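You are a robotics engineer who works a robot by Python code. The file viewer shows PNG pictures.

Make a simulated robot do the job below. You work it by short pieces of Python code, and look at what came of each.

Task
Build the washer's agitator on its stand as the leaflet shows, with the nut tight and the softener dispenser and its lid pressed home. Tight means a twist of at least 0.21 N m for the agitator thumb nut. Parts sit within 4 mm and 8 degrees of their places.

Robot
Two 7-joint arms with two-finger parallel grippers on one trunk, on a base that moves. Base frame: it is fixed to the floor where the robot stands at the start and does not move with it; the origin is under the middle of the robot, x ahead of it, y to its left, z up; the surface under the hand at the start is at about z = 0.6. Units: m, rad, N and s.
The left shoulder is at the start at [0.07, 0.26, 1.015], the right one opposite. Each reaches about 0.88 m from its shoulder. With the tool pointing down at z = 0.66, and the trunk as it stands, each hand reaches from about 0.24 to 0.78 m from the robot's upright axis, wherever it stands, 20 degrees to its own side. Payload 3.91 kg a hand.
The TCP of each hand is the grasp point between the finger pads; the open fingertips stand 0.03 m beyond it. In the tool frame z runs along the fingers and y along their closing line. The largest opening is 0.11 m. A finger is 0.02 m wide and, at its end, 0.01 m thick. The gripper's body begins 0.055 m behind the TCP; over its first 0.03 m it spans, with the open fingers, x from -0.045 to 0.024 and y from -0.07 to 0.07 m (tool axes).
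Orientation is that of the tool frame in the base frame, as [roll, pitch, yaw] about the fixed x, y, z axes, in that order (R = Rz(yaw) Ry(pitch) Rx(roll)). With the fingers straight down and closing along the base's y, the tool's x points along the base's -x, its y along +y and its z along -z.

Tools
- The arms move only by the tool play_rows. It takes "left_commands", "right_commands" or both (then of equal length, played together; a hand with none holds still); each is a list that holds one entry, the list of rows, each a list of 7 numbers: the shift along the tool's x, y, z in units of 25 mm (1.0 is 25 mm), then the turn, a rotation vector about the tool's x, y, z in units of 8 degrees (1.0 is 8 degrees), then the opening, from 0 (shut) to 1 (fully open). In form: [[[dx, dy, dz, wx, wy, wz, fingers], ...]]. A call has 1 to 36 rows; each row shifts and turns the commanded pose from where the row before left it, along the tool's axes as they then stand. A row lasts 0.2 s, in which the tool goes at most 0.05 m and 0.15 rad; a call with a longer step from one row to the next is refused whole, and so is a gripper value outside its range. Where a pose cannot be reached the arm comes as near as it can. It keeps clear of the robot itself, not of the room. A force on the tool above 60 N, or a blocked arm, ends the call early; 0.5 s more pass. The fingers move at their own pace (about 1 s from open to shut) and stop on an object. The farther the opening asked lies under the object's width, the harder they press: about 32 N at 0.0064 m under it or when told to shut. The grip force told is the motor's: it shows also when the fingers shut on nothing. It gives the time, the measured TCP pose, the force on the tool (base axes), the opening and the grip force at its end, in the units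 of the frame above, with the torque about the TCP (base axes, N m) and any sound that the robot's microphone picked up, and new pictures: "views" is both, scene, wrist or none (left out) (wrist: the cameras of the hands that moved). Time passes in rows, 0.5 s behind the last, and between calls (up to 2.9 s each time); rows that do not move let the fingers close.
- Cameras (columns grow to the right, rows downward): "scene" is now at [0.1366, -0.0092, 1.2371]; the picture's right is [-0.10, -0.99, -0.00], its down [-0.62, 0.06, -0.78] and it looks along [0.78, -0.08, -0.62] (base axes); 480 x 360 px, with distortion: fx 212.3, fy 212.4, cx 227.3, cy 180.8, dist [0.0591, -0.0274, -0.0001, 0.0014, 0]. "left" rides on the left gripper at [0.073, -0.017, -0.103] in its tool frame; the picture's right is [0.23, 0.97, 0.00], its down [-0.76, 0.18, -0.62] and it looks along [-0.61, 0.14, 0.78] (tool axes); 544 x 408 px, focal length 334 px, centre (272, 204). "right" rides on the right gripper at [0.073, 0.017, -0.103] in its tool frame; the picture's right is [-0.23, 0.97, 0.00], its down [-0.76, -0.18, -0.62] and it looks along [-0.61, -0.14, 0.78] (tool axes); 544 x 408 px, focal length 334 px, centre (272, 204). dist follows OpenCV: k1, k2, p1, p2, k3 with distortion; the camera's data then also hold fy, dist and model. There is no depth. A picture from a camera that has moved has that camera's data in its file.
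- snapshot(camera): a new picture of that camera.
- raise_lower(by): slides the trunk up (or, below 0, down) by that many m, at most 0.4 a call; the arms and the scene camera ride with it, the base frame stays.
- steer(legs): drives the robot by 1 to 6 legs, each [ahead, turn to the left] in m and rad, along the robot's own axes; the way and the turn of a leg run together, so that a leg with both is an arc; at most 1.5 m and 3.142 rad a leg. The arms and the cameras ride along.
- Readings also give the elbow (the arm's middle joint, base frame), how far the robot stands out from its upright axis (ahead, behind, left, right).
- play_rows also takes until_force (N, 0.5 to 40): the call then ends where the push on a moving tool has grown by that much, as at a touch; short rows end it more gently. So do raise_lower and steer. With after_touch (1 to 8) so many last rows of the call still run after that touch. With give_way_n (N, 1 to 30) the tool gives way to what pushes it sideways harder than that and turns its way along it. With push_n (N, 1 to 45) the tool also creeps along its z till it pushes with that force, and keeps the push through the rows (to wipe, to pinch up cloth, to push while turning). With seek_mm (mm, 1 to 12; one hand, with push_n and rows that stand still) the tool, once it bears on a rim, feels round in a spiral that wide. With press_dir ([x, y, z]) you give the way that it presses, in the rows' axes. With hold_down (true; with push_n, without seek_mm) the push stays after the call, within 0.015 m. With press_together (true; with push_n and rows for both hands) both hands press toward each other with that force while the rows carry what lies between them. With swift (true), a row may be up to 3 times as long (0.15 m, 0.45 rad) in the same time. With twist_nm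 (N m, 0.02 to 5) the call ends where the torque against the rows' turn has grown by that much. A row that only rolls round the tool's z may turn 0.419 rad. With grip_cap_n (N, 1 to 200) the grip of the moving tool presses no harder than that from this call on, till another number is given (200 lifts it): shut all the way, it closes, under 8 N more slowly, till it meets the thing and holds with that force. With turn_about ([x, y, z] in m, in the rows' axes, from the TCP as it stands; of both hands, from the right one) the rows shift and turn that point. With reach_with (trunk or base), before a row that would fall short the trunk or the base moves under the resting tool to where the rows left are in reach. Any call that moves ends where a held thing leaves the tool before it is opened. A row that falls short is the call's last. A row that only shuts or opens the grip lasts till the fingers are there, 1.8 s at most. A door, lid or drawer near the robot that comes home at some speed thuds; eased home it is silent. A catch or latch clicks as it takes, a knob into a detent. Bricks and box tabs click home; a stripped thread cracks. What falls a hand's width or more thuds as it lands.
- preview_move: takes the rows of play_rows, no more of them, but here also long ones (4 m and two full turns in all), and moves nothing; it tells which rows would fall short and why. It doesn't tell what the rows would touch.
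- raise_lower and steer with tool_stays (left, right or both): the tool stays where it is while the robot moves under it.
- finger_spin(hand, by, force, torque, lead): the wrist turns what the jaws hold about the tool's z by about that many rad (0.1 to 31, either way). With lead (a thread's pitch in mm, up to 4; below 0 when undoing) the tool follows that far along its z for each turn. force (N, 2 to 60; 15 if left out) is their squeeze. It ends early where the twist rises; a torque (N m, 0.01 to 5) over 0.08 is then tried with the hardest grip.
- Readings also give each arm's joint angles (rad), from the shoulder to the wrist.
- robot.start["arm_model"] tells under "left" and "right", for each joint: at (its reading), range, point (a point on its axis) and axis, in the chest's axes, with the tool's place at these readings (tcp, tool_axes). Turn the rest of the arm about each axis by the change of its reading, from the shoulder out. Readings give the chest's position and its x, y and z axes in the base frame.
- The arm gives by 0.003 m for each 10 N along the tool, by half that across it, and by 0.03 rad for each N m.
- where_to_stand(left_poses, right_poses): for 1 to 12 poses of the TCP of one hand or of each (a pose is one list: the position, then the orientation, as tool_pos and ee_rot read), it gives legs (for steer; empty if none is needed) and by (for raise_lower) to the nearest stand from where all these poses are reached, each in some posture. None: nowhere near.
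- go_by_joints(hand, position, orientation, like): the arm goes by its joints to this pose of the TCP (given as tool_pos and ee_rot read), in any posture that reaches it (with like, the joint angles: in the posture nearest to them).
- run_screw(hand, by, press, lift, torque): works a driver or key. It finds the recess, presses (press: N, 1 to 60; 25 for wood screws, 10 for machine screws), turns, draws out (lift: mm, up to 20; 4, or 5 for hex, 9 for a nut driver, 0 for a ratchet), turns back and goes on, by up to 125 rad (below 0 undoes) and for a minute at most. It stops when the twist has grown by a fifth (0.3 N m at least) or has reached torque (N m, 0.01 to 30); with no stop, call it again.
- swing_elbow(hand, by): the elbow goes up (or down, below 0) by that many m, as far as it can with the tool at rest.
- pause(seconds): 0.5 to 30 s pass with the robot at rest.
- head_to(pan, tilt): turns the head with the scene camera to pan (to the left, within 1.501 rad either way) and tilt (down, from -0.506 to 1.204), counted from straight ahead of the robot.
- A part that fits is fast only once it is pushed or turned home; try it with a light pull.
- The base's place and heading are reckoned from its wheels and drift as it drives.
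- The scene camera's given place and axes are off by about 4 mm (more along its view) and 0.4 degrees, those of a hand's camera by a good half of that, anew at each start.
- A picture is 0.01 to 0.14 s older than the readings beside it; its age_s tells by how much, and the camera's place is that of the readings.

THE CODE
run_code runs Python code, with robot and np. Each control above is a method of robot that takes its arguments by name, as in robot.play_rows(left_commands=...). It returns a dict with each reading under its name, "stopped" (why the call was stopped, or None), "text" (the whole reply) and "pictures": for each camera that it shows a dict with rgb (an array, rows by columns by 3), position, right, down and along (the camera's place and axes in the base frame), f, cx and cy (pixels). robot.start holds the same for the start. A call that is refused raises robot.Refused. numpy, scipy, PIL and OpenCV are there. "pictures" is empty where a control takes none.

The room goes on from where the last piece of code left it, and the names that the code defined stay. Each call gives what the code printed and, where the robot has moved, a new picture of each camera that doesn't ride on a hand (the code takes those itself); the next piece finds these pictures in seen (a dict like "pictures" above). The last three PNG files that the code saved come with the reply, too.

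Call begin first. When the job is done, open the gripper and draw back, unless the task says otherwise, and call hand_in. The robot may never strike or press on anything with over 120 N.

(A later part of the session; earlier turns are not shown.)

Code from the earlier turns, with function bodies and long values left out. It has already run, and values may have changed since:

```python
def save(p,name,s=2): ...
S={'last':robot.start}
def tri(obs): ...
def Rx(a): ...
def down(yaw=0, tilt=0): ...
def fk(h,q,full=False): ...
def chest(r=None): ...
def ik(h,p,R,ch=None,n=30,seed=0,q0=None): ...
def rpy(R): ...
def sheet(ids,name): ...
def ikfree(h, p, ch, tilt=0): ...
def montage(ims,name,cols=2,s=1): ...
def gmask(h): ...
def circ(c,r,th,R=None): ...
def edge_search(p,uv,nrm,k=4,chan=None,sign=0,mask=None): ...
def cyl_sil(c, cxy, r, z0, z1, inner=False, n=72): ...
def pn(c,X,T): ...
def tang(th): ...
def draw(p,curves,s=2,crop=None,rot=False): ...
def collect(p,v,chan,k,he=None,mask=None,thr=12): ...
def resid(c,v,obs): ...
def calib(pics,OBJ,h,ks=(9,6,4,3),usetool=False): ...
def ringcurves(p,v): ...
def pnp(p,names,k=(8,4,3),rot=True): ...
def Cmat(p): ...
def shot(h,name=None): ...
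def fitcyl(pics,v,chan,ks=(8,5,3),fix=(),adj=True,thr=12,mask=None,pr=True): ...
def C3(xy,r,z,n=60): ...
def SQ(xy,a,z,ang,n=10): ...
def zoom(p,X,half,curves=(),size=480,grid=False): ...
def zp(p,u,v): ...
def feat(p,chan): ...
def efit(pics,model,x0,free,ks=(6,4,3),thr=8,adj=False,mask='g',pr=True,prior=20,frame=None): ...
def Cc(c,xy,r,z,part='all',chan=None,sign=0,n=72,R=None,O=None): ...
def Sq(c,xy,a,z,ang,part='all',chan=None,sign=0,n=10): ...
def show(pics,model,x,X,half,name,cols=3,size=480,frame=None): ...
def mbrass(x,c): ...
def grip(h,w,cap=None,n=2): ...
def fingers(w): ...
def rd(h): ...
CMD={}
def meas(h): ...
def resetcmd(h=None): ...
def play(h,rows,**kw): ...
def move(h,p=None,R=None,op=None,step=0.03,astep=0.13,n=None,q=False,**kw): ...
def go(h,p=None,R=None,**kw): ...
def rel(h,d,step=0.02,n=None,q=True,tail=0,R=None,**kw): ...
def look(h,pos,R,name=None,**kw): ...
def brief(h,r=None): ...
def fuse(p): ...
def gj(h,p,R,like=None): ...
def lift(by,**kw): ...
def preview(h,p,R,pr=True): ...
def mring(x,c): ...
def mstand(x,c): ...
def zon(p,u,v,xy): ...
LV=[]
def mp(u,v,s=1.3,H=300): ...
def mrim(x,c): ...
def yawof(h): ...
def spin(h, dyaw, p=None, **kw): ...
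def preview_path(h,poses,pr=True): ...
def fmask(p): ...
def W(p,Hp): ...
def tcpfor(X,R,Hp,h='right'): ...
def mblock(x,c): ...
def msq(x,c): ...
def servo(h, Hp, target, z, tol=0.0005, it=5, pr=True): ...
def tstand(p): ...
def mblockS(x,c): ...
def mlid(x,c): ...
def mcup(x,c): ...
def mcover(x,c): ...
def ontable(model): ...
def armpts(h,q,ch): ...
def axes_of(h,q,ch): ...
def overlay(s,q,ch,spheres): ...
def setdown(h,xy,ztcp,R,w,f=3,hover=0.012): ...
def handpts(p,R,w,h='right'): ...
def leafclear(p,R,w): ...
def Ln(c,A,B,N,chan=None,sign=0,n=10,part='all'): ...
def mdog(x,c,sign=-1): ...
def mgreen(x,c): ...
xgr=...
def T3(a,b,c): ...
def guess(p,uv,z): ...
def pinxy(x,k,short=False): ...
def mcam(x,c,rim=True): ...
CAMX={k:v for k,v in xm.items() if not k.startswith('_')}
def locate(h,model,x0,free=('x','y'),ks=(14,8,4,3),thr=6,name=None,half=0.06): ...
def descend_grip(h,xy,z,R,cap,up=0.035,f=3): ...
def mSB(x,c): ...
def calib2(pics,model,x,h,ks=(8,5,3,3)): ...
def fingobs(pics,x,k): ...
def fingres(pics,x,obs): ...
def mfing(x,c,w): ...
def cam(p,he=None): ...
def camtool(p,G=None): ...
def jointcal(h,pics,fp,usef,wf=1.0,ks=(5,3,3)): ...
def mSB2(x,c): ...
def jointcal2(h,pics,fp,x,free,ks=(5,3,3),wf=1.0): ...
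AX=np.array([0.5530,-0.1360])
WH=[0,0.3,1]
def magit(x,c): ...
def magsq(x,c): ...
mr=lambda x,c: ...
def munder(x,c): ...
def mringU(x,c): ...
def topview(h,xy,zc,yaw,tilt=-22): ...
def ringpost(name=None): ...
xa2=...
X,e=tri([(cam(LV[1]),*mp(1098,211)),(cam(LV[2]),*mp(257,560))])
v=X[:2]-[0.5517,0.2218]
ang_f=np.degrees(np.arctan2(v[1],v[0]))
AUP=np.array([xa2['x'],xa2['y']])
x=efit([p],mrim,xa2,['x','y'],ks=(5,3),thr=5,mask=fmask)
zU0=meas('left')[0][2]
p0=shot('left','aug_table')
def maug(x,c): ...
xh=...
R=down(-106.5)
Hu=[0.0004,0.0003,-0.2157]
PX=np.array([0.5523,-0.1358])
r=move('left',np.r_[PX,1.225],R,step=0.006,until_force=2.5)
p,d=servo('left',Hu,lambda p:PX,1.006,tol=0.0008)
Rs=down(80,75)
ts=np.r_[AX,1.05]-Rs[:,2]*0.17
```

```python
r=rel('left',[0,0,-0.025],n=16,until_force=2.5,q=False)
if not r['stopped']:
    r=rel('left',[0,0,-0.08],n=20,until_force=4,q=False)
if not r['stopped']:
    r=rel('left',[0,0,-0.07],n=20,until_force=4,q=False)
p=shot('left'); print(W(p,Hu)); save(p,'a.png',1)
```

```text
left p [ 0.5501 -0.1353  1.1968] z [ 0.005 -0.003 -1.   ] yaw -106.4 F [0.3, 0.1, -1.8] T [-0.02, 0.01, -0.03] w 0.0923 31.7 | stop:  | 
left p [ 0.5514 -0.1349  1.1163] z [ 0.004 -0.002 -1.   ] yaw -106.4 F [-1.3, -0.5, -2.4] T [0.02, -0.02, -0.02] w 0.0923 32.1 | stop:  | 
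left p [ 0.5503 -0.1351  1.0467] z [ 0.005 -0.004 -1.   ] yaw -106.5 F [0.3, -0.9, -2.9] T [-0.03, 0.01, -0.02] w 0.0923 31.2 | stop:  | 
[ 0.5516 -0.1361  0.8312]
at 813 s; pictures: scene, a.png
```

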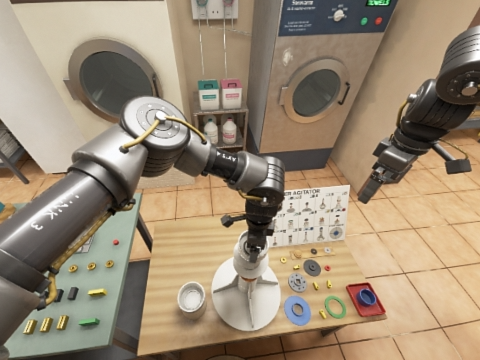

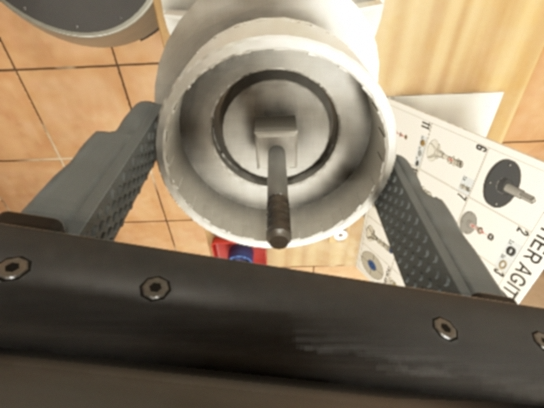

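```python
r=rel('left',[0,0,-0.022],n=16,until_force=5,q=False)
p=shot('left'); print(W(p,Hu))
grip('left',0.11,n=3); brief('left'); S['fload']=2.5
r=rel('left',[0,0,0.03],n=6,until_force=3)
rel('left',[0,0,0.06])
go('left',[0.55,0.12,1.2],down(-100))
go('right',[0.555,-0.28,1.18],down(40))
TP=[look('right',np.r_[AX+[-0.01,-0.01],1.135],down(40)),look('right',np.r_[AX+[0.0,-0.01],1.135],down(110)),look('right',np.r_[AX+[0.01,0.0],1.135],down(190))]
t,R=topview('right',AX,1.25,190); TP.append(look('right',t,R))
montage([zoom(p,np.r_[AX,1.02],0.06,[],600) for p in TP],'a.png',cols=2)
```

```text
left p [ 0.5524 -0.1345  1.0328] z [ 0.004 -0.001 -1.   ] yaw -106.4 F [0.3, 0.7, -2.0] T [-0.01, -0.05, -0.02] w 0.0923 32.3 | stop: stopped in row 14 (left hand): the force on the tool changed by as much as was asked; the commanded pose now lies on the row's line, as far along as the tool got | 
[ 0.5536 -0.1357  0.8174]
left p [ 0.5529 -0.1348  1.033 ] z [ 0.005 -0.001 -1.   ] yaw -106.3 F [-0.07, 0.16, -0.43] T [0.04, -0.01, 0.03] w 0.11 0.0 | stop:  |
at 834 s; pictures: scene, a.png
```

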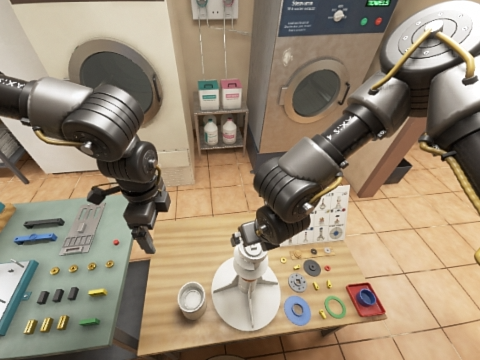

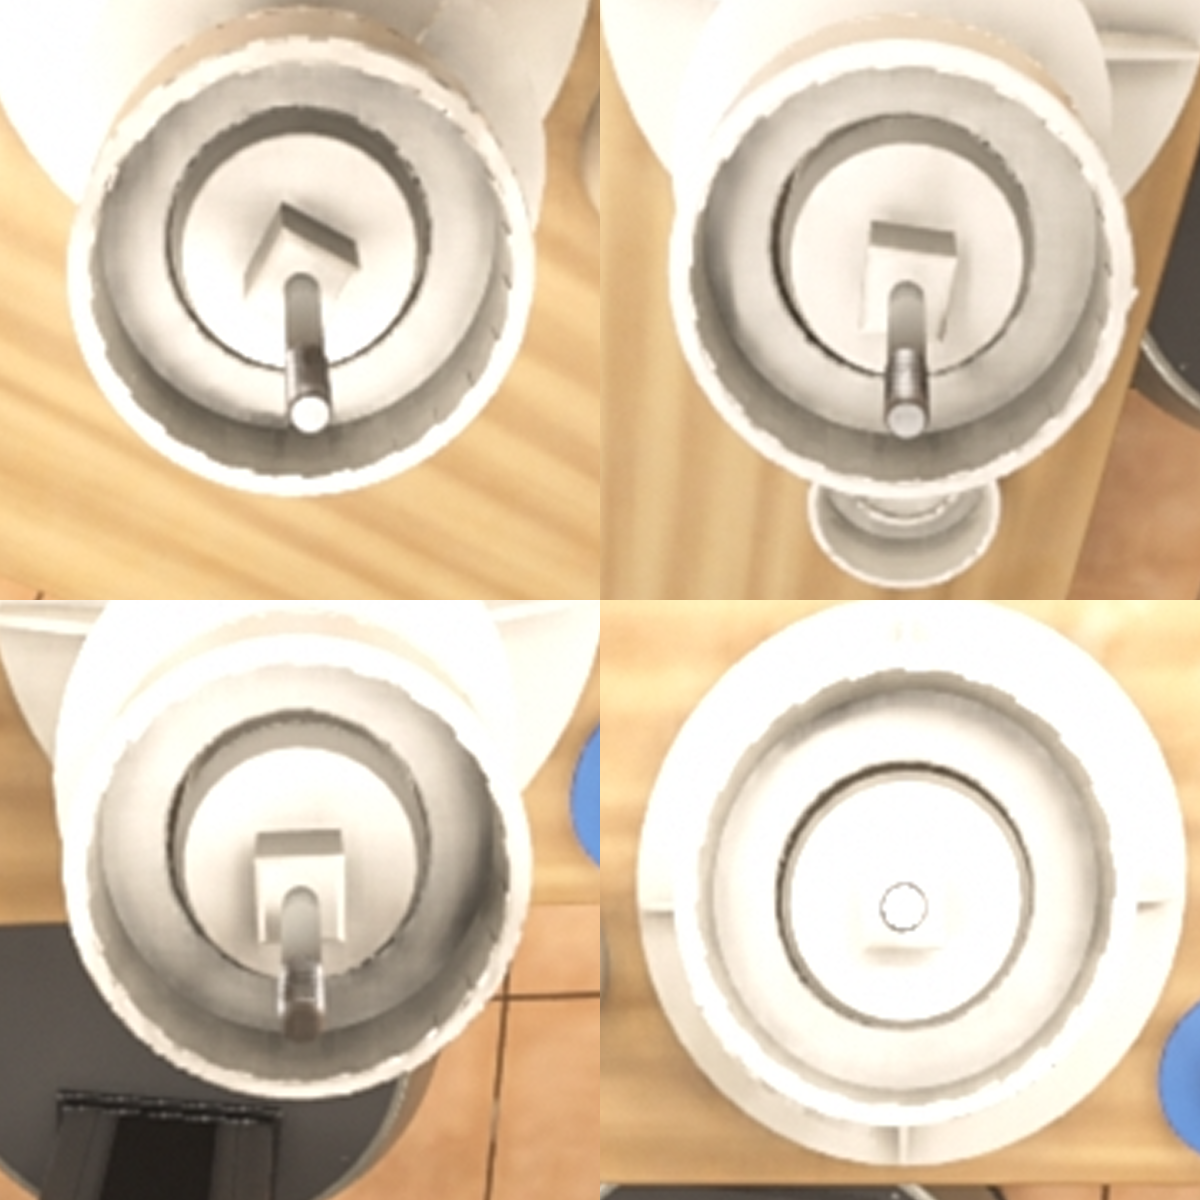

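```python
def Sil(c,xy,r,z0,z1,chan=None,sign=0,n=10):
    v=c['position'][:2]-np.array(xy); D=np.linalg.norm(v); b=np.arctan2(v[1],v[0]); g=np.arccos(min(1,r/max(D,1e-6))); out=[]
    for s in (1,-1):
        N=np.array([np.cos(b+s*g),np.sin(b+s*g),0]); P0=np.r_[xy,0]+r*N
        out.append(Ln(c,P0+[0,0,z0],P0+[0,0,z1],N,chan,sign,n=n))
    return out
def mtop(x,c):
    xy=[x['x'],x['y']]; xa_=[x['x']+x['dx'],x['y']+x['dy']]
    return [Cc(c,xa_,x['ro'],x['zr'],'far',WH,-1),Cc(c,xa_,x['ri'],x['zr'],'far',[1,1,1],1),Cc(c,xa_,x['rf'],x['zf'],'far',[1,1,1],-1),Cc(c,xa_,x['rb'],x['zf'],'near',[1,1,1],1),
      Cc(c,xy,x['rp'],x['zp'],'near',[1,1,1],-1),Sq(c,xy,x['s'],x['zs'],x['a'],'near',[1,1,1],-1),Sq(c,xy,x['s'],x['zp'],x['a'],'near',[1,1,1],1),Cc(c,xy,0.004,x['zt'],'far',n=24)]+Sil(c,xy,0.004,1.052,1.064,[1,1,1],1)
x0=dict(x=0.552,y=-0.136,dx=0,dy=0,ro=0.0465,ri=0.042,zr=1.015,rf=0.042,zf=0.992,rb=0.029,rp=0.025,zp=0.9995,s=0.018,zs=1.015,a=-1.3,zt=1.069)
xt=efit(TP,mtop,x0,['x','y','dx','dy','ro','ri','zr','rf','zf','rb','rp','zp','s','zs','a','zt'],ks=(4,3,2.5),mask=fmask,thr=6,adj=True)
show(TP,mtop,xt,np.r_[AX,1.02],0.06,'a.png',size=600,cols=2)
```

```text
{'x': 0.5524, 'y': -0.1364, 'dx': 0.0009, 'dy': 0.0005, 'ro': 0.0475, 'ri': 0.0429, 'zr': 1.0137, 'rf': 0.0431, 'zf': 0.9892, 'rb': 0.0301, 'rp': 0.0254, 'zp': 0.9957, 's': 0.0179, 'zs': 1.012, 'a': -1.204, 'zt': 1.0668} med 0.16 inl 784/867
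at 834 s; pictures: a.png
```

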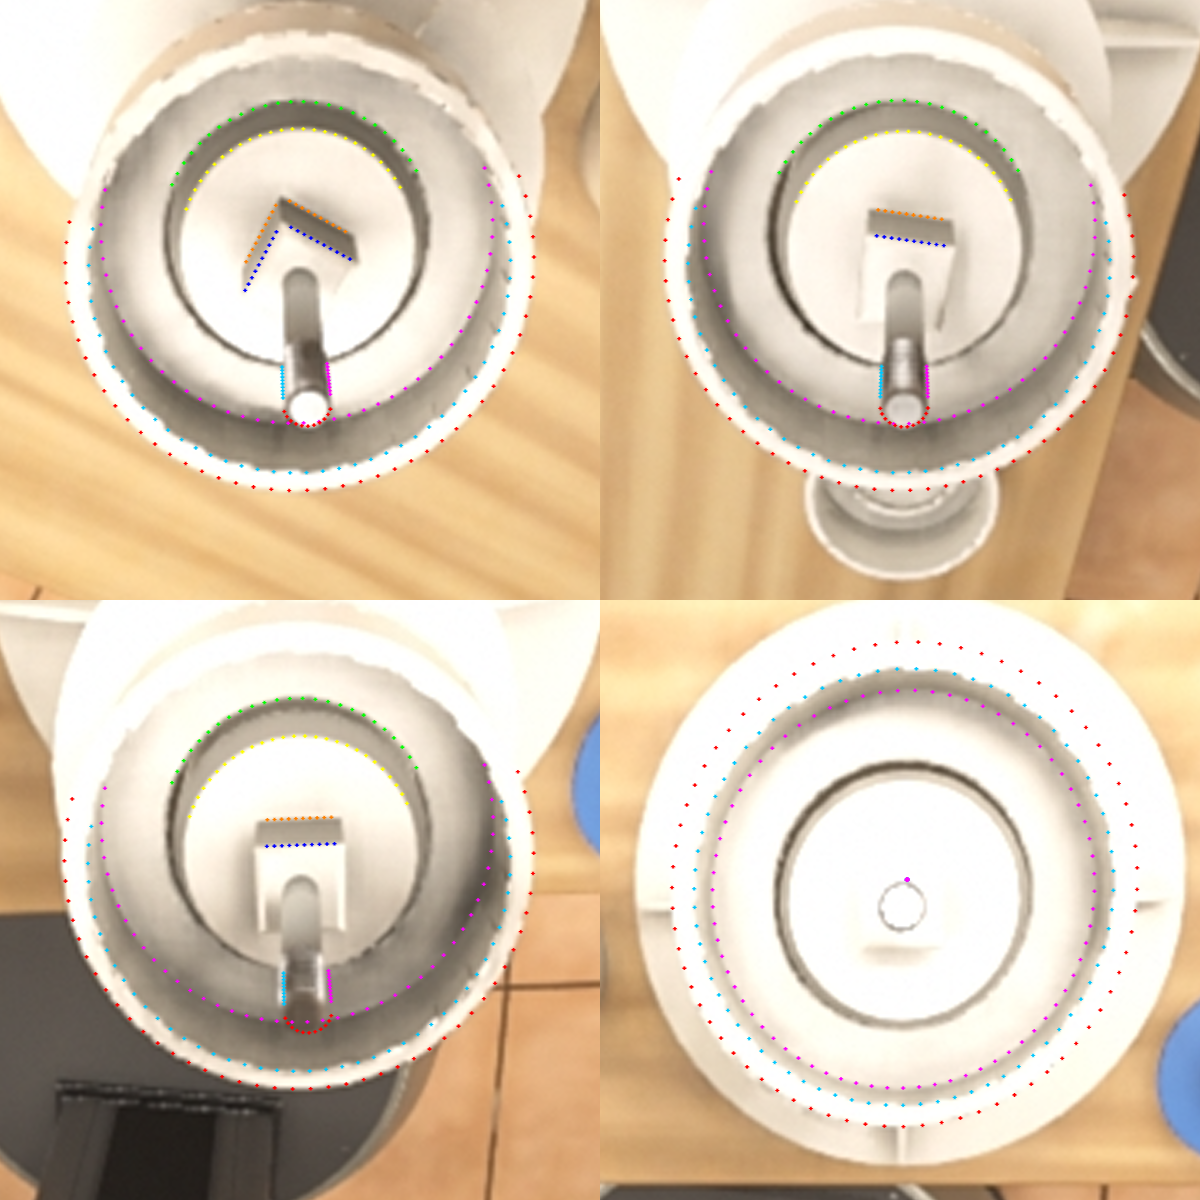

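```python
XT={k:v for k,v in xt.items() if not k.startswith('_')}
PX=np.array([xt['x'],xt['y']])
go('left',[0.58,0.30,1.38],down(-128))
def chestz(): return chest()[0][2]
def to_table(yaw=60):
    # from over the agitator to over the parts
    p0=CMD['right'][0]; go('right',[p0[0],p0[1],max(p0[2],1.15)])
    dy=(yaw-yawnow()); spin('right',dy,[0.54,-0.42,1.15]) if abs(dy)>1 else go('right',[0.54,-0.42,1.15])
    go('right',[0.54,-0.42,1.15],down(yaw))
    lift(1.06-chestz())
def yawnow(h='right'):
    # yaw on the branch that the wrist is on
    y=yawof(h); q7=S['last'][h+'_joint angles'][6]
    est=(140-np.degrees(q7)) if h=='right' else (np.degrees(q7)-190)
    return y+360*np.round((est-y)/360)
def to_top(yaw,z=1.16,cz=1.36):
    go('right',[0.54,-0.42,0.80],down(yawof('right')))
    lift(cz-chestz())
    go('right',[0.54,-0.42,z])
    dy=yaw-yawnow()
    if abs(dy)>1: spin('right',dy)
    go('right',np.r_[PX,z],down(yaw),step=0.025)
print(yawnow())
go('right',np.r_[PX,1.15],down(190))
to_table(90); brief('left')
grip('right',0.097)
R=down(90); go('right',[0.4386,-0.4973,0.665],R)
x,p=locate('right',mgreen,xgr,name='a.png',half=0.08,thr=5); print(p['tp'])
```

```text
189.98722922020477
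left p [0.5812 0.3005 1.0184] z [ 0.001 -0.    -1.   ] yaw -128.1 F [0.6, 0.1, -1.0] T [0.03, 0.02, 0.01] w 0.11 0.0 | stop:  | 
{'x': 0.4388, 'y': -0.4973} med 0.24 inl 130/134
[ 0.4391 -0.4989  0.666 ]
at 849 s; pictures: scene, a.png
```

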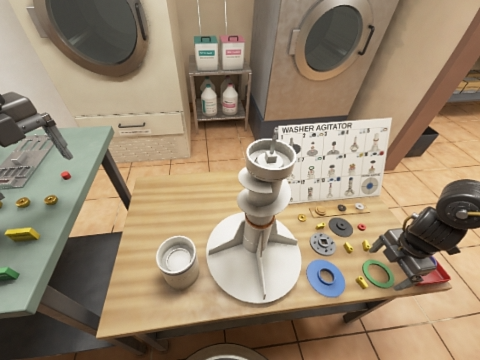

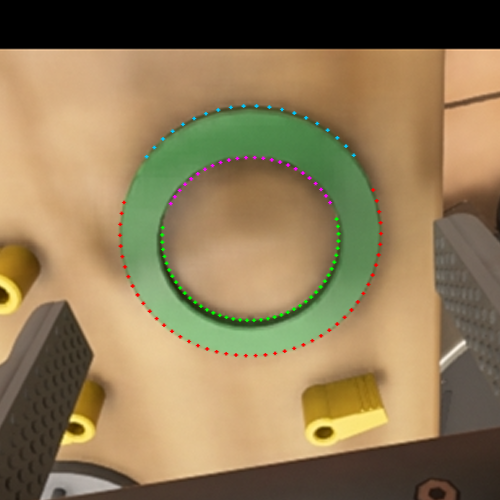

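```python
def touch_grip(h,xy,R,ztouch,cap,back=0.001,up=0.04):
    go(h,np.r_[xy,ztouch+0.01],R,step=0.008)
    r=move(h,np.r_[xy,ztouch-0.004],R,step=0.0012,until_force=2.5,q=True)
    zt=meas(h)[0][2]; print('touch z',zt)
    go(h,np.r_[xy,zt+back],R,n=2)
    grip(h,0.0,cap=cap,n=3); brief(h); z0=meas(h)[0][2]
    rel(h,[0,0,0.01],n=3); rel(h,[0,0,up-0.01],n=2)
    return z0
z0=touch_grip('right',[x['x'],x['y']],R,0.630,20)
p=shot('right')
xh=efit([p],mgreen,dict(xgr,x=0,y=0,z=0.6047-z0),['x','y','z'],frame='H',mask=fmask,ks=(6,3),thr=5)
show([p],mgreen,xh,[0,0,-0.025],0.06,'a.png',size=500,frame='H')
assert xh['_n']>70
to_top(60)
Hg=[xh['x'],xh['y'],xh['z']-0.004]
R=down(60)
r=move('right',tcpfor(np.r_[PX+[0.0005,0.0003],1.024],R,Hg),R,step=0.008,until_force=2.5)
p=shot('right'); xh2=efit([p],mgreen,xh,['x','y','z'],frame='H',mask=fmask,ks=(3,),thr=5)
def mpost(x,c): return mtop(x,c)[2:]
xp=efit([p],mpost,XT,['x','y'],ks=(4,3),mask=fmask,thr=6); print(W(p,Hg))
show([p],mtop,xp,np.r_[PX,1.02],0.06,'b.png',size=700)
```

```text
right p [ 0.4381 -0.4974  0.6299] z [-0.001 -0.001 -1.   ] yaw 90.0 F [-0.2, 0.6, 0.2] T [0.01, -0.01, -0.01] w 0.0973 0.1 | stop: stopped in row 10 (right hand): the force on the tool changed by as much as was asked; the commanded pose now lies on the row's line, as far along as the tool got | 
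touch z 0.6298992584424372
right p [ 0.4395 -0.4964  0.6299] z [-0.    -0.001 -1.   ] yaw 90.0 F [0.02, -0.17, 0.3] T [0.01, -0.04, -0.02] w 0.0819 17.8 | stop:  | 
{'x': -0.0004, 'y': 0.0001, 'z': -0.0247} med 0.28 inl 100/117
right p [ 0.5543 -0.1349  1.053 ] z [ 0.     0.003 -1.   ] yaw 60.0 F [0.7, 0.5, -0.2] T [0.01, 0.02, 0.02] w 0.0819 18.5 | stop:  | 
{'x': -0.0004, 'y': 0.0001, 'z': -0.0246} med 0.29 inl 59/77
{'x': 0.5529, 'y': -0.134} med 0.27 inl 53/75
[ 0.5538 -0.1353  1.0242]
at 873 s; pictures: scene, a.png, b.png
```

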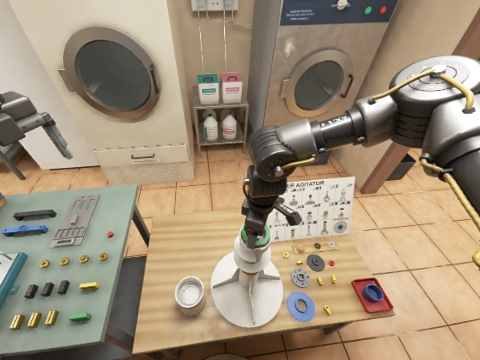

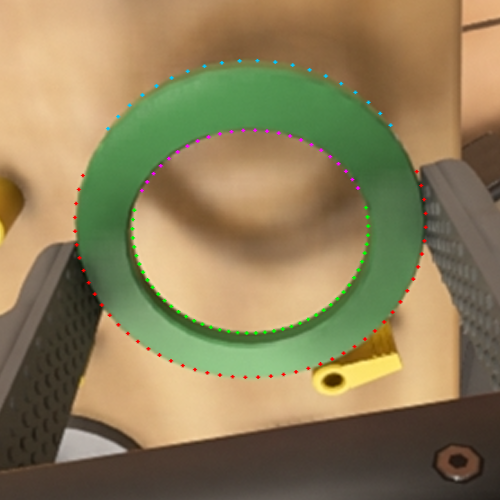

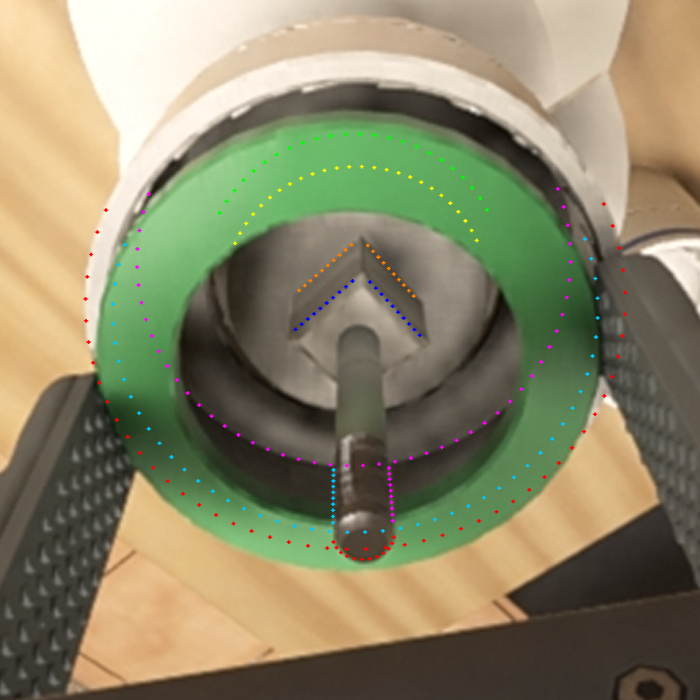

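```python
r=rel('right',[0,0,-0.014],n=14,until_force=2,q=False)
p=shot('right'); zr=p['tp'][2]-0.03; print('rim z',zr)
def mrimnear(x,c):
    xy=[x['x'],x['y']]
    return [Cc(c,xy,x['ri'],x['z'],'near',[1,0,1],1),Cc(c,xy,x['ro'],x['z'],'near',[1,1,1],-1),Cc(c,xy,x['ro'],x['z'],'far',WH,-1)]
xr=efit([p],mrimnear,dict(x=PX[0]+0.001,y=PX[1]+0.001,z=zr,ri=0.0429,ro=0.0473),['x','y'],ks=(4,3),mask=fmask); print(W(p,Hg))
xp=efit([p],mpost,XT,['x','y'],ks=(4,3),mask=fmask,thr=6)
show([p],mrimnear,xr,np.r_[PX,1.015],0.058,'a.png',size=900)
```

```text
right p [ 0.5541 -0.1363  1.0472] z [ 0.     0.002 -1.   ] yaw 60.0 F [0.3, -0.4, 1.1] T [-0.01, -0.04, 0.03] w 0.0819 18.1 | stop: stopped in row 7 (right hand): the force on the tool changed by as much as was asked; the commanded pose now lies on the row's line, as far along as the tool got | 
rim z 1.0171451795401485
{'x': 0.5531, 'y': -0.1347} med 0.73 inl 25/52
[ 0.5539 -0.136   1.0184]
{'x': 0.5529, 'y': -0.1343} med 0.24 inl 72/98
at 875 s; pictures: scene, a.png
```

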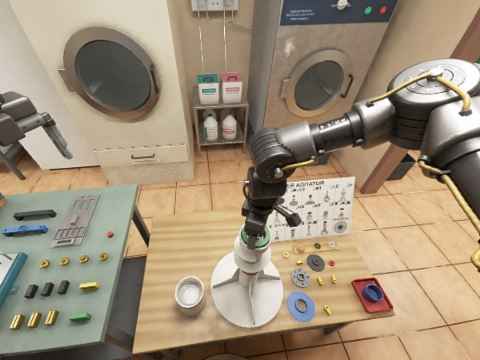

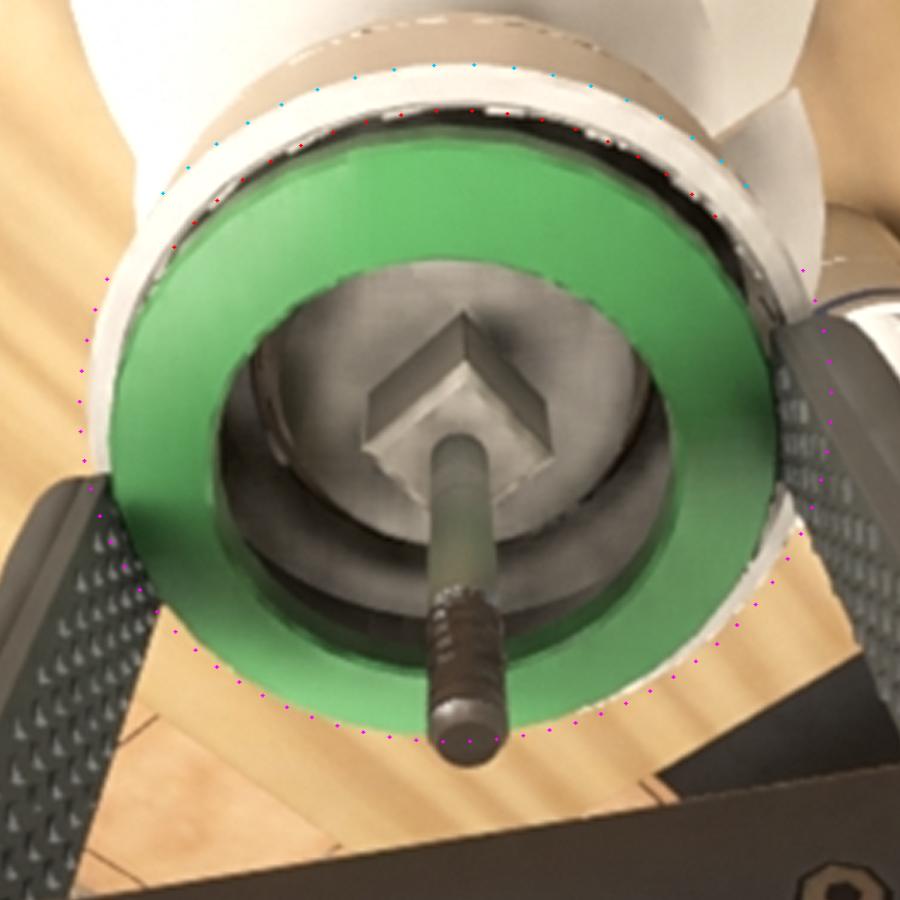

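```python
for q in TP: q.pop('adj',None)
xt2=efit(TP[:3],mtop,dict(XT,zr=1.017,ro=0.0465,ri=0.042,zf=0.9925,zp=0.999,zs=1.0155,zt=1.070),['x','y','dx','dy','ro','ri','rf','zf','rb','rp','zp','s','zs','a','zt'],ks=(4,3,2.5),mask=fmask,thr=6,adj=True)
print([np.round(q['adj']*1e3,1) for q in TP[:3]])
xr=efit([p],mrimnear,dict(xr,ro=0.0465,ri=0.042),['x','y','ro','ri'],ks=(4,3),mask=fmask)
rel('right',[0,0,0.0012])
def tcup(p):
    x=efit([p],mrimnear,xr,['x','y'],ks=(4,3),mask=fmask,pr=False); return x['x'],x['y']
p,d=servo('right',Hg,tcup,zr+0.002,tol=0.0005)
show([p],mrimnear,efit([p],mrimnear,xr,['x','y'],ks=(4,3),mask=fmask),np.r_[PX,1.015],0.058,'a.png',size=800)
```

```text
{'x': 0.5518, 'y': -0.1367, 'dx': 0.0009, 'dy': 0.0005, 'ro': 0.0469, 'ri': 0.0423, 'rf': 0.0423, 'zf': 0.9934, 'rb': 0.0298, 'rp': 0.025, 'zp': 0.9993, 's': 0.0176, 'zs': 1.0155, 'a': -1.2127, 'zt': 1.0693} med 0.16 inl 641/692
[array([-2.4, -0.8,  0. , -0.3, -0. , -0.2]), array([-1.2, -0. ,  0.1, -0. , -1.2,  0.8]), array([-12.4,   0.2,  -0.1,   0.3,   1. ,   0. ])]
{'x': 0.5524, 'y': -0.1354, 'ro': 0.0464, 'ri': 0.0423} med 0.23 inl 46/58
  servo [-0.83  0.15 -0.85]
  servo [-0.06  0.09 -1.28]
{'x': 0.5528, 'y': -0.1353} med 0.29 inl 36/51
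at 877 s; pictures: scene, a.png
```

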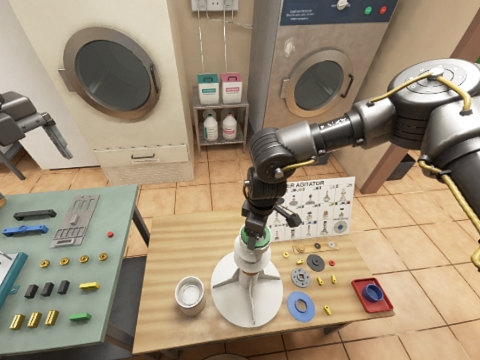

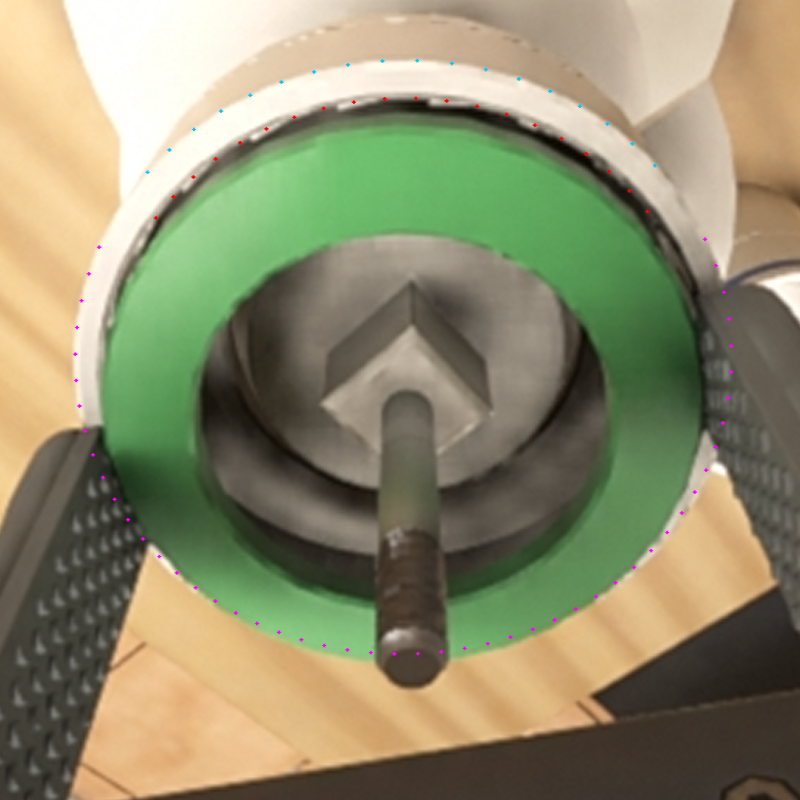

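```python
rel('right',[0,0,-0.0014],n=2,tail=1)
p=shot('right'); print(np.array(tcup(p))-W(p,Hg)[:2],W(p,Hg)[2])
grip('right',0.092,n=3); brief('right')
p1=shot('right')
rel('right',[0,0,0.085],n=6)
p2=look('right',np.r_[PX,1.135],down(150))
montage([zoom(q,np.r_[PX,1.01],0.06,[],700) for q in (p1,p2)],'a.png')
```

```text
[-0.0002 -0.0001] 1.0191185740538105
right p [ 0.5523 -0.1354  1.0467] z [-0.001  0.004 -1.   ] yaw 60.0 F [-0.1, -0.24, 0.15] T [0.0, 0.0, -0.01] w 0.0935 10.0 | stop:  | 
right p [ 0.5516 -0.136   1.0624] z [ 0.003  0.003 -1.   ] yaw 60.0 F [0.6, -0.8, 0.5] T [-0.04, -0.02, 0.01] w 0.0946 0.0 | stop: stopped in row 3 (right hand): the held thing left the tool; the commanded pose is now the measured one |
at 883 s; pictures: scene, a.png
```

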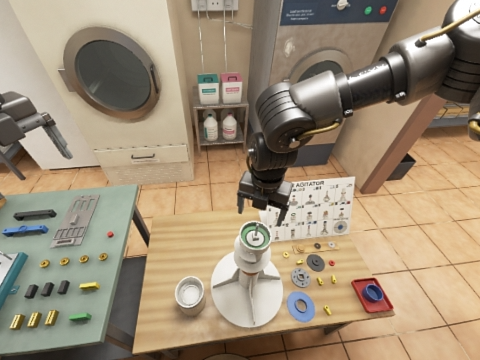

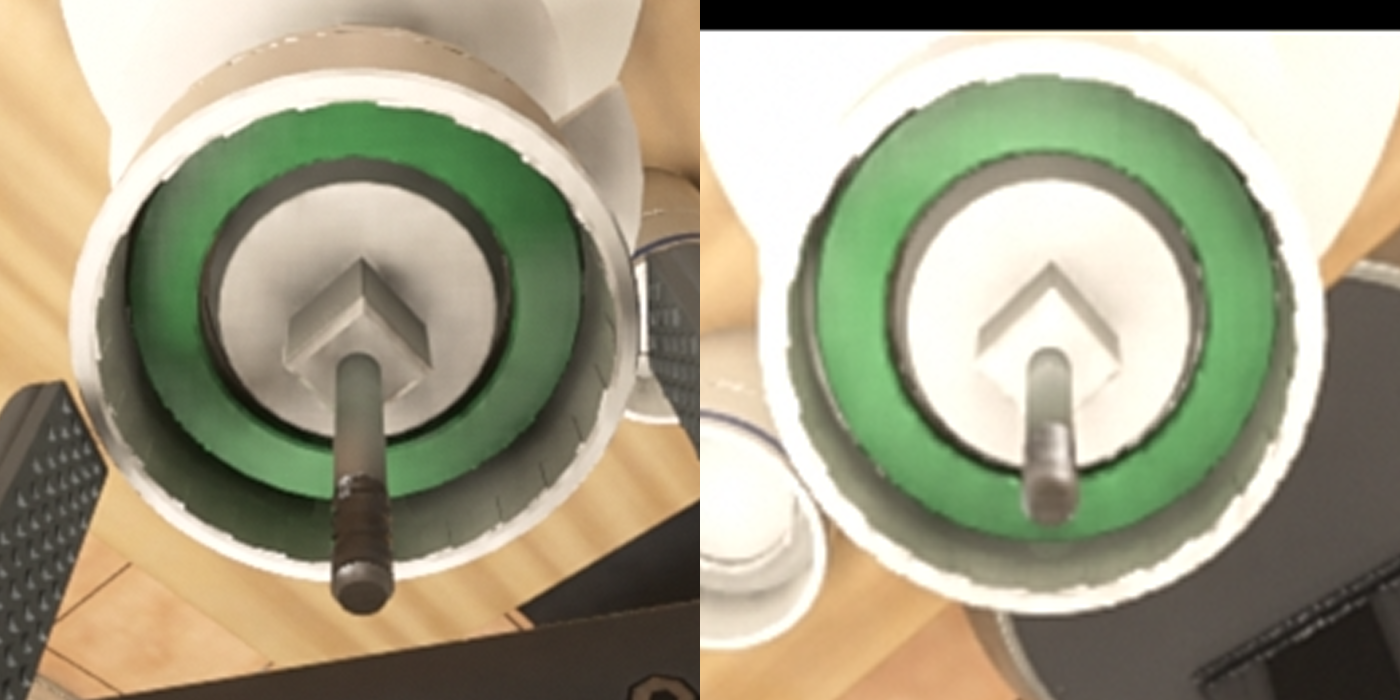

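```python
XT={k:v for k,v in xt2.items() if not k.startswith('_')}
G2=[p2,look('right',np.r_[PX+[0,-0.02],1.135],down(60)),look('right',np.r_[PX+[0.0,0.02],1.135],down(240))]
def mtop2(x,c):
    m=mtop(x,c); xy=[x['x']+x['gx'],x['y']+x['gy']]
    return m[:2]+m[4:]+[Cc(c,xy,0.0413,x['zg'],'far',[-1,1,0],-1),Cc(c,xy,0.0288,x['zg'],'near',[-1,1,0],1)]
xg2=efit(G2,mtop2,dict(XT,gx=0,gy=0,zg=0.997),['x','y','dx','dy','zr','zp','zs','zt','gx','gy','zg','a'],ks=(4,3,2.5),mask=fmask,thr=6,adj=True)
print([np.round(q['adj']*1e3,1) for q in G2])
show(G2,mtop2,xg2,np.r_[PX,1.02],0.06,'a.png')
```

```text
{'x': 0.552, 'y': -0.1359, 'dx': 0.0012, 'dy': 0.0005, 'zr': 1.0163, 'zp': 0.9978, 'zs': 1.0142, 'zt': 1.0681, 'gx': 0.0005, 'gy': 0.0001, 'zg': 0.9966, 'a': -1.069} med 0.15 inl 705/748
[array([-0.3, -1.9, -0.1, -0.2, -0.2, -0.3]), array([-0.9, -2.2,  0. ,  0.2,  0. ,  0. ]), array([1.8, 0.5, 0. , 0. , 0.1, 0.2])]
at 892 s; pictures: scene, a.png
```

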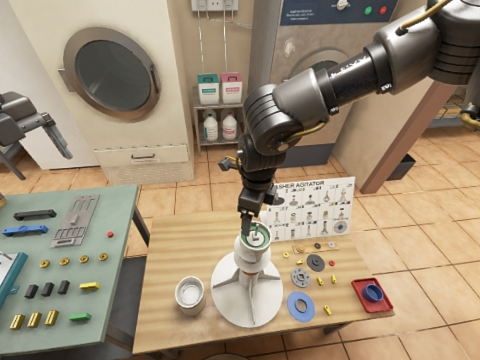

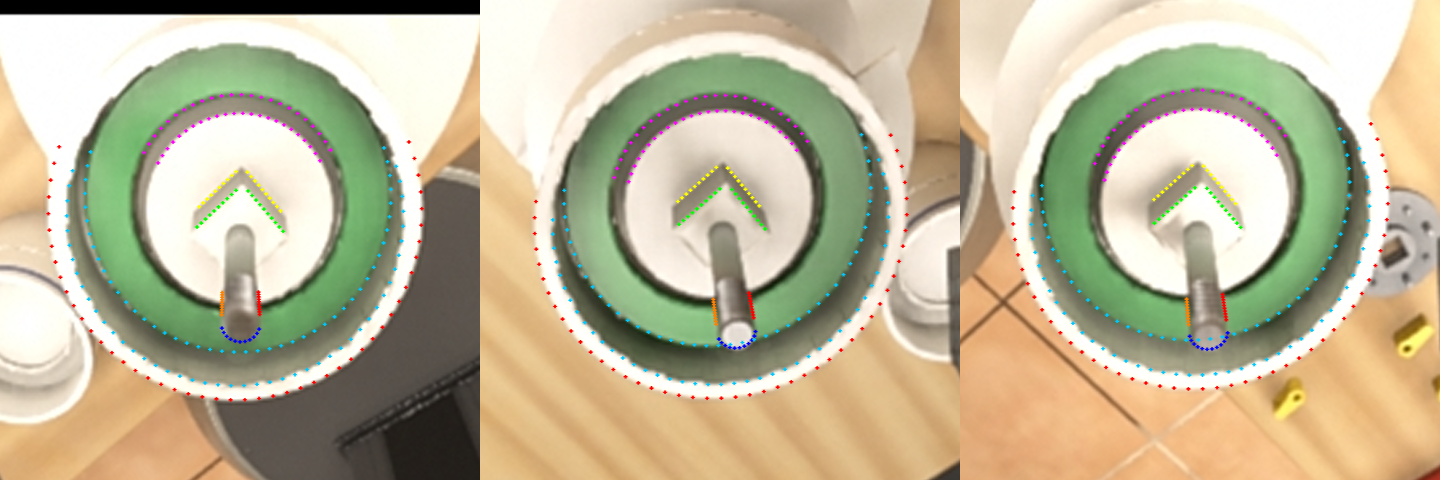

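```python
XT.update(zr=1.0168,zp=0.9985,zs=1.015,zt=1.0688,dx=0.0012,dy=0.0005,a=-1.15); PX=np.array([0.552,-0.1359]); XT.update(x=PX[0],y=PX[1])
to_table(81)
grip('right',0.074)
R=down(81.2); go('right',[0.551,-0.377,0.675],R)
x,p=locate('right',mcam,dict(CAMX,x=0.551,y=-0.377),free=('x','y','a'),ks=(6,4,3,2),thr=4,name='a.png'); print(p['tp'])
assert x['_n']>150
R=down(x['a']+90)
z0=descend_grip('right',[x['x'],x['y']],0.6435,R,25,up=0.05)
p=shot('right')
xh=efit([p],mcam,dict(CAMX,x=0,y=0,z=0.6005-z0,a=0),['x','y','a'],frame='H',mask=fmask,thr=4,ks=(4,3,2))
xh_=efit([p],mcam,xh,['x','y','z','a'],frame='H',mask=fmask,thr=4,ks=(2,))
show([p],mcam,xh,[0,0,-0.03],0.05,'b.png',size=600,frame='H')
```

```text
{'x': 0.5511, 'y': -0.3771, 'a': -8.5856} med 0.27 inl 255/271
[ 0.5496 -0.3796  0.6749]
right p [ 0.5519 -0.3779  0.6439] z [-0.004  0.002 -1.   ] yaw 81.3 F [-0.08, -0.01, 0.01] T [0.0, 0.01, 0.0] w 0.0619 23.6 | stop:  | 
{'x': 0.0015, 'y': -0.0002, 'a': -0.4496} med 0.36 inl 156/209
{'x': 0.0012, 'y': -0.0001, 'z': -0.0429, 'a': -0.4653} med 0.30 inl 164/211
at 912 s; pictures: scene, a.png, b.png
```

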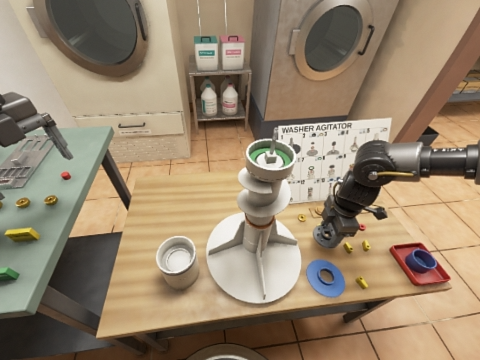

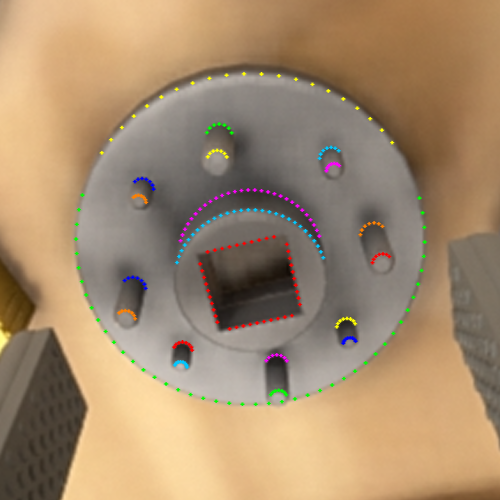

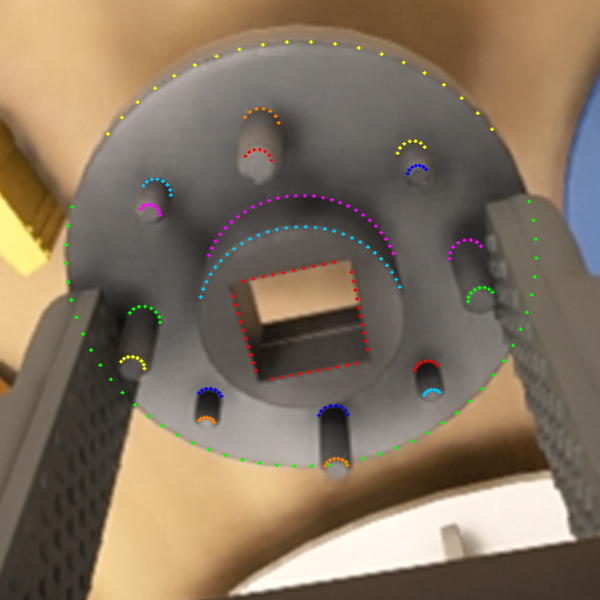

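```python
Hc=[0.0013,-0.0001,-0.0431]
to_top(89.3,z=1.15)
R=down(89.3)
r=move('right',tcpfor(np.r_[PX,1.022],R,Hc),R,step=0.006,until_force=2.5)
def mstud(x,c):
    xy=[x['x'],x['y']]
    return [Cc(c,xy,0.004,x['zt'],'far',n=24)]+Sil(c,xy,0.004,1.052,1.064,[1,1,1],1)
def mrimA(x,c):
    xy=[x['x']+x['dx'],x['y']+x['dy']]
    return [Cc(c,xy,0.0423,x['zr'],'near',[1,1,1],1),Cc(c,xy,0.0464,x['zr'],'near',[1,1,1],-1),Cc(c,xy,0.0466,x['zr'],'far',WH,-1)]
p=shot('right')
x1=efit([p],mstud,XT,['x','y'],ks=(5,3),mask=fmask); x2=efit([p],mrimA,XT,['x','y'],ks=(4,3),mask=fmask); print(W(p,Hc))
show([p],lambda x,c:mstud(x1,c)+mrimA(x2,c)+[Sq(c,[x1['x'],x1['y']],0.018,1.015,-1.15)],x1,np.r_[PX,1.03],0.058,'a.png',size=900)
```

```text
right p [ 0.5511 -0.1366  1.0653] z [-0.001  0.006 -1.   ] yaw 89.6 F [0.7, -0.2, -0.7] T [0.01, -0.04, -0.03] w 0.0619 23.8 | stop:  | 
{'x': 0.5517, 'y': -0.1348} med 0.32 inl 20/28
{'x': 0.5513, 'y': -0.136} med 0.15 inl 41/49
[ 0.5514 -0.135   1.0223]
at 926 s; pictures: scene, a.png
```

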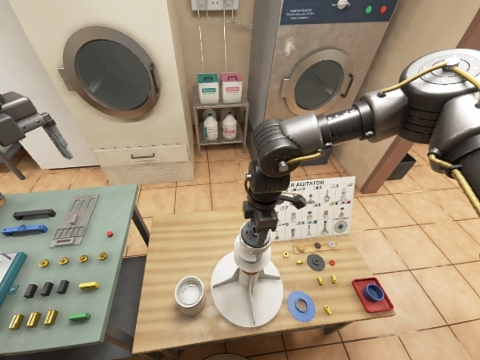

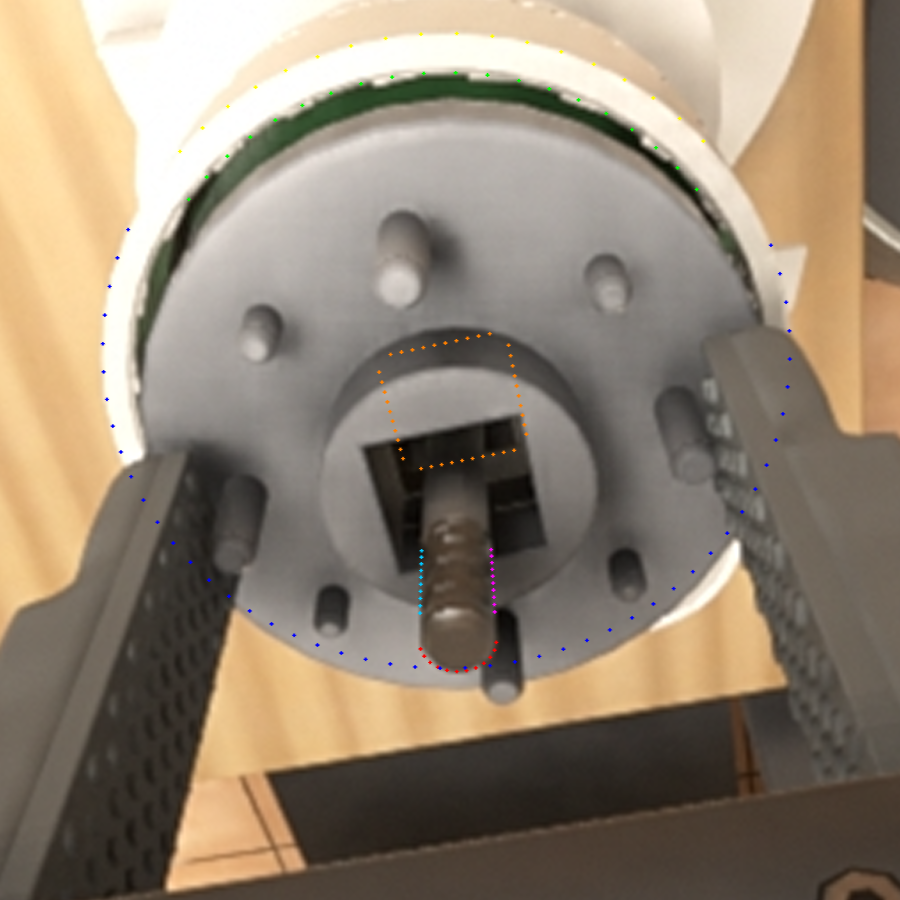

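```python
r=rel('right',[0,-0.0003,-0.0162],n=14,until_force=2.5,q=False)
p=shot('right'); print(W(p,Hc))
xh2=efit([p],mcam,xh_,['x','y','z','a'],frame='H',mask=fmask,thr=4,ks=(3,2))
montage([zoom(p,np.r_[PX,1.02],0.058,[],700)],'a.png',cols=1)
```

```text
right p [ 0.5534 -0.1373  1.0488] z [-0.001 -0.003 -1.   ] yaw 89.6 F [0.2, 0.0, -0.9] T [0.03, -0.03, 0.03] w 0.0619 24.0 | stop:  | 
[ 0.553  -0.1359  1.0058]
{'x': 0.0013, 'y': -0.0001, 'z': -0.0431, 'a': -0.5408} med 0.20 inl 189/203
at 929 s; pictures: scene, a.png
```

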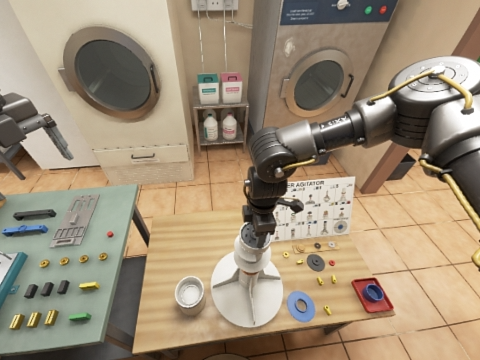

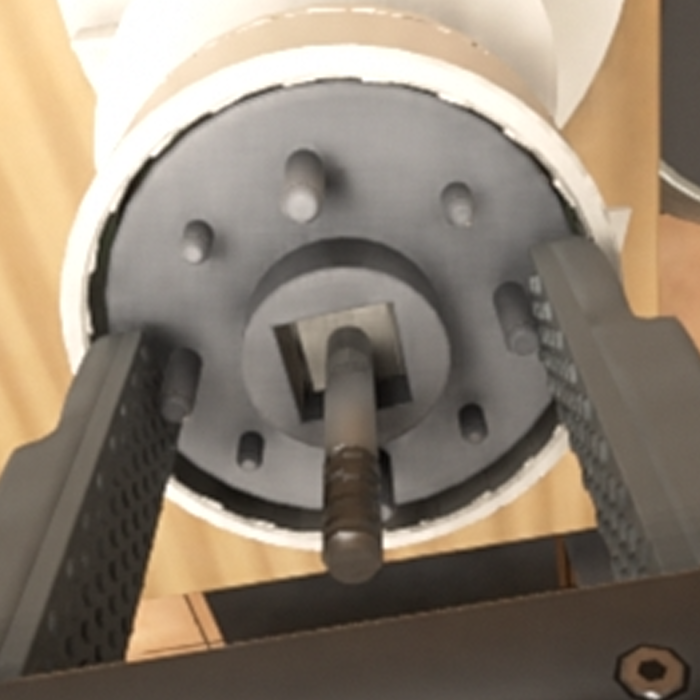

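```python
grip('right',0.072,n=3); brief('right')
r=rel('right',[0,0,0.07],n=6)
grip('right',0.11)
CM=[look('right',np.r_[PX+[0,-0.015],1.115],down(80)),look('right',np.r_[PX+[0.015,0],1.115],down(170)),look('right',np.r_[PX+[0,0.015],1.115],down(260))]
def mcamS(x,c): return mcam(x,c,rim=False)
xk=efit(CM,mcamS,dict(CAMX,x=PX[0],y=PX[1],z=0.9985,a=-1.15),['x','y','z','a'],ks=(4,3,2),mask=fmask,thr=4,adj=True)
xra=efit(CM,mrimA,dict(XT,dx=0,dy=0),['x','y','zr'],ks=(4,3),mask=fmask); xst=efit(CM,mstud,XT,['x','y','zt'],ks=(4,3),mask=fmask)
show(CM,mcamS,xk,np.r_[PX,1.02],0.055,'a.png')
```

```text
right p [ 0.5527 -0.1374  1.0481] z [-0.002 -0.004 -1.   ] yaw 89.6 F [-0.22, 0.04, 0.24] T [0.04, -0.01, 0.03] w 0.0718 0.0 | stop:  | 
{'x': 0.5517, 'y': -0.1365, 'z': 0.9999, 'a': -1.0579} med 0.13 inl 603/634
{'x': 0.5529, 'y': -0.1357, 'zr': 1.0164} med 0.61 inl 149/260
{'x': 0.5514, 'y': -0.1362, 'zt': 1.069} med 0.47 inl 50/73
at 941 s; pictures: scene, a.png
```

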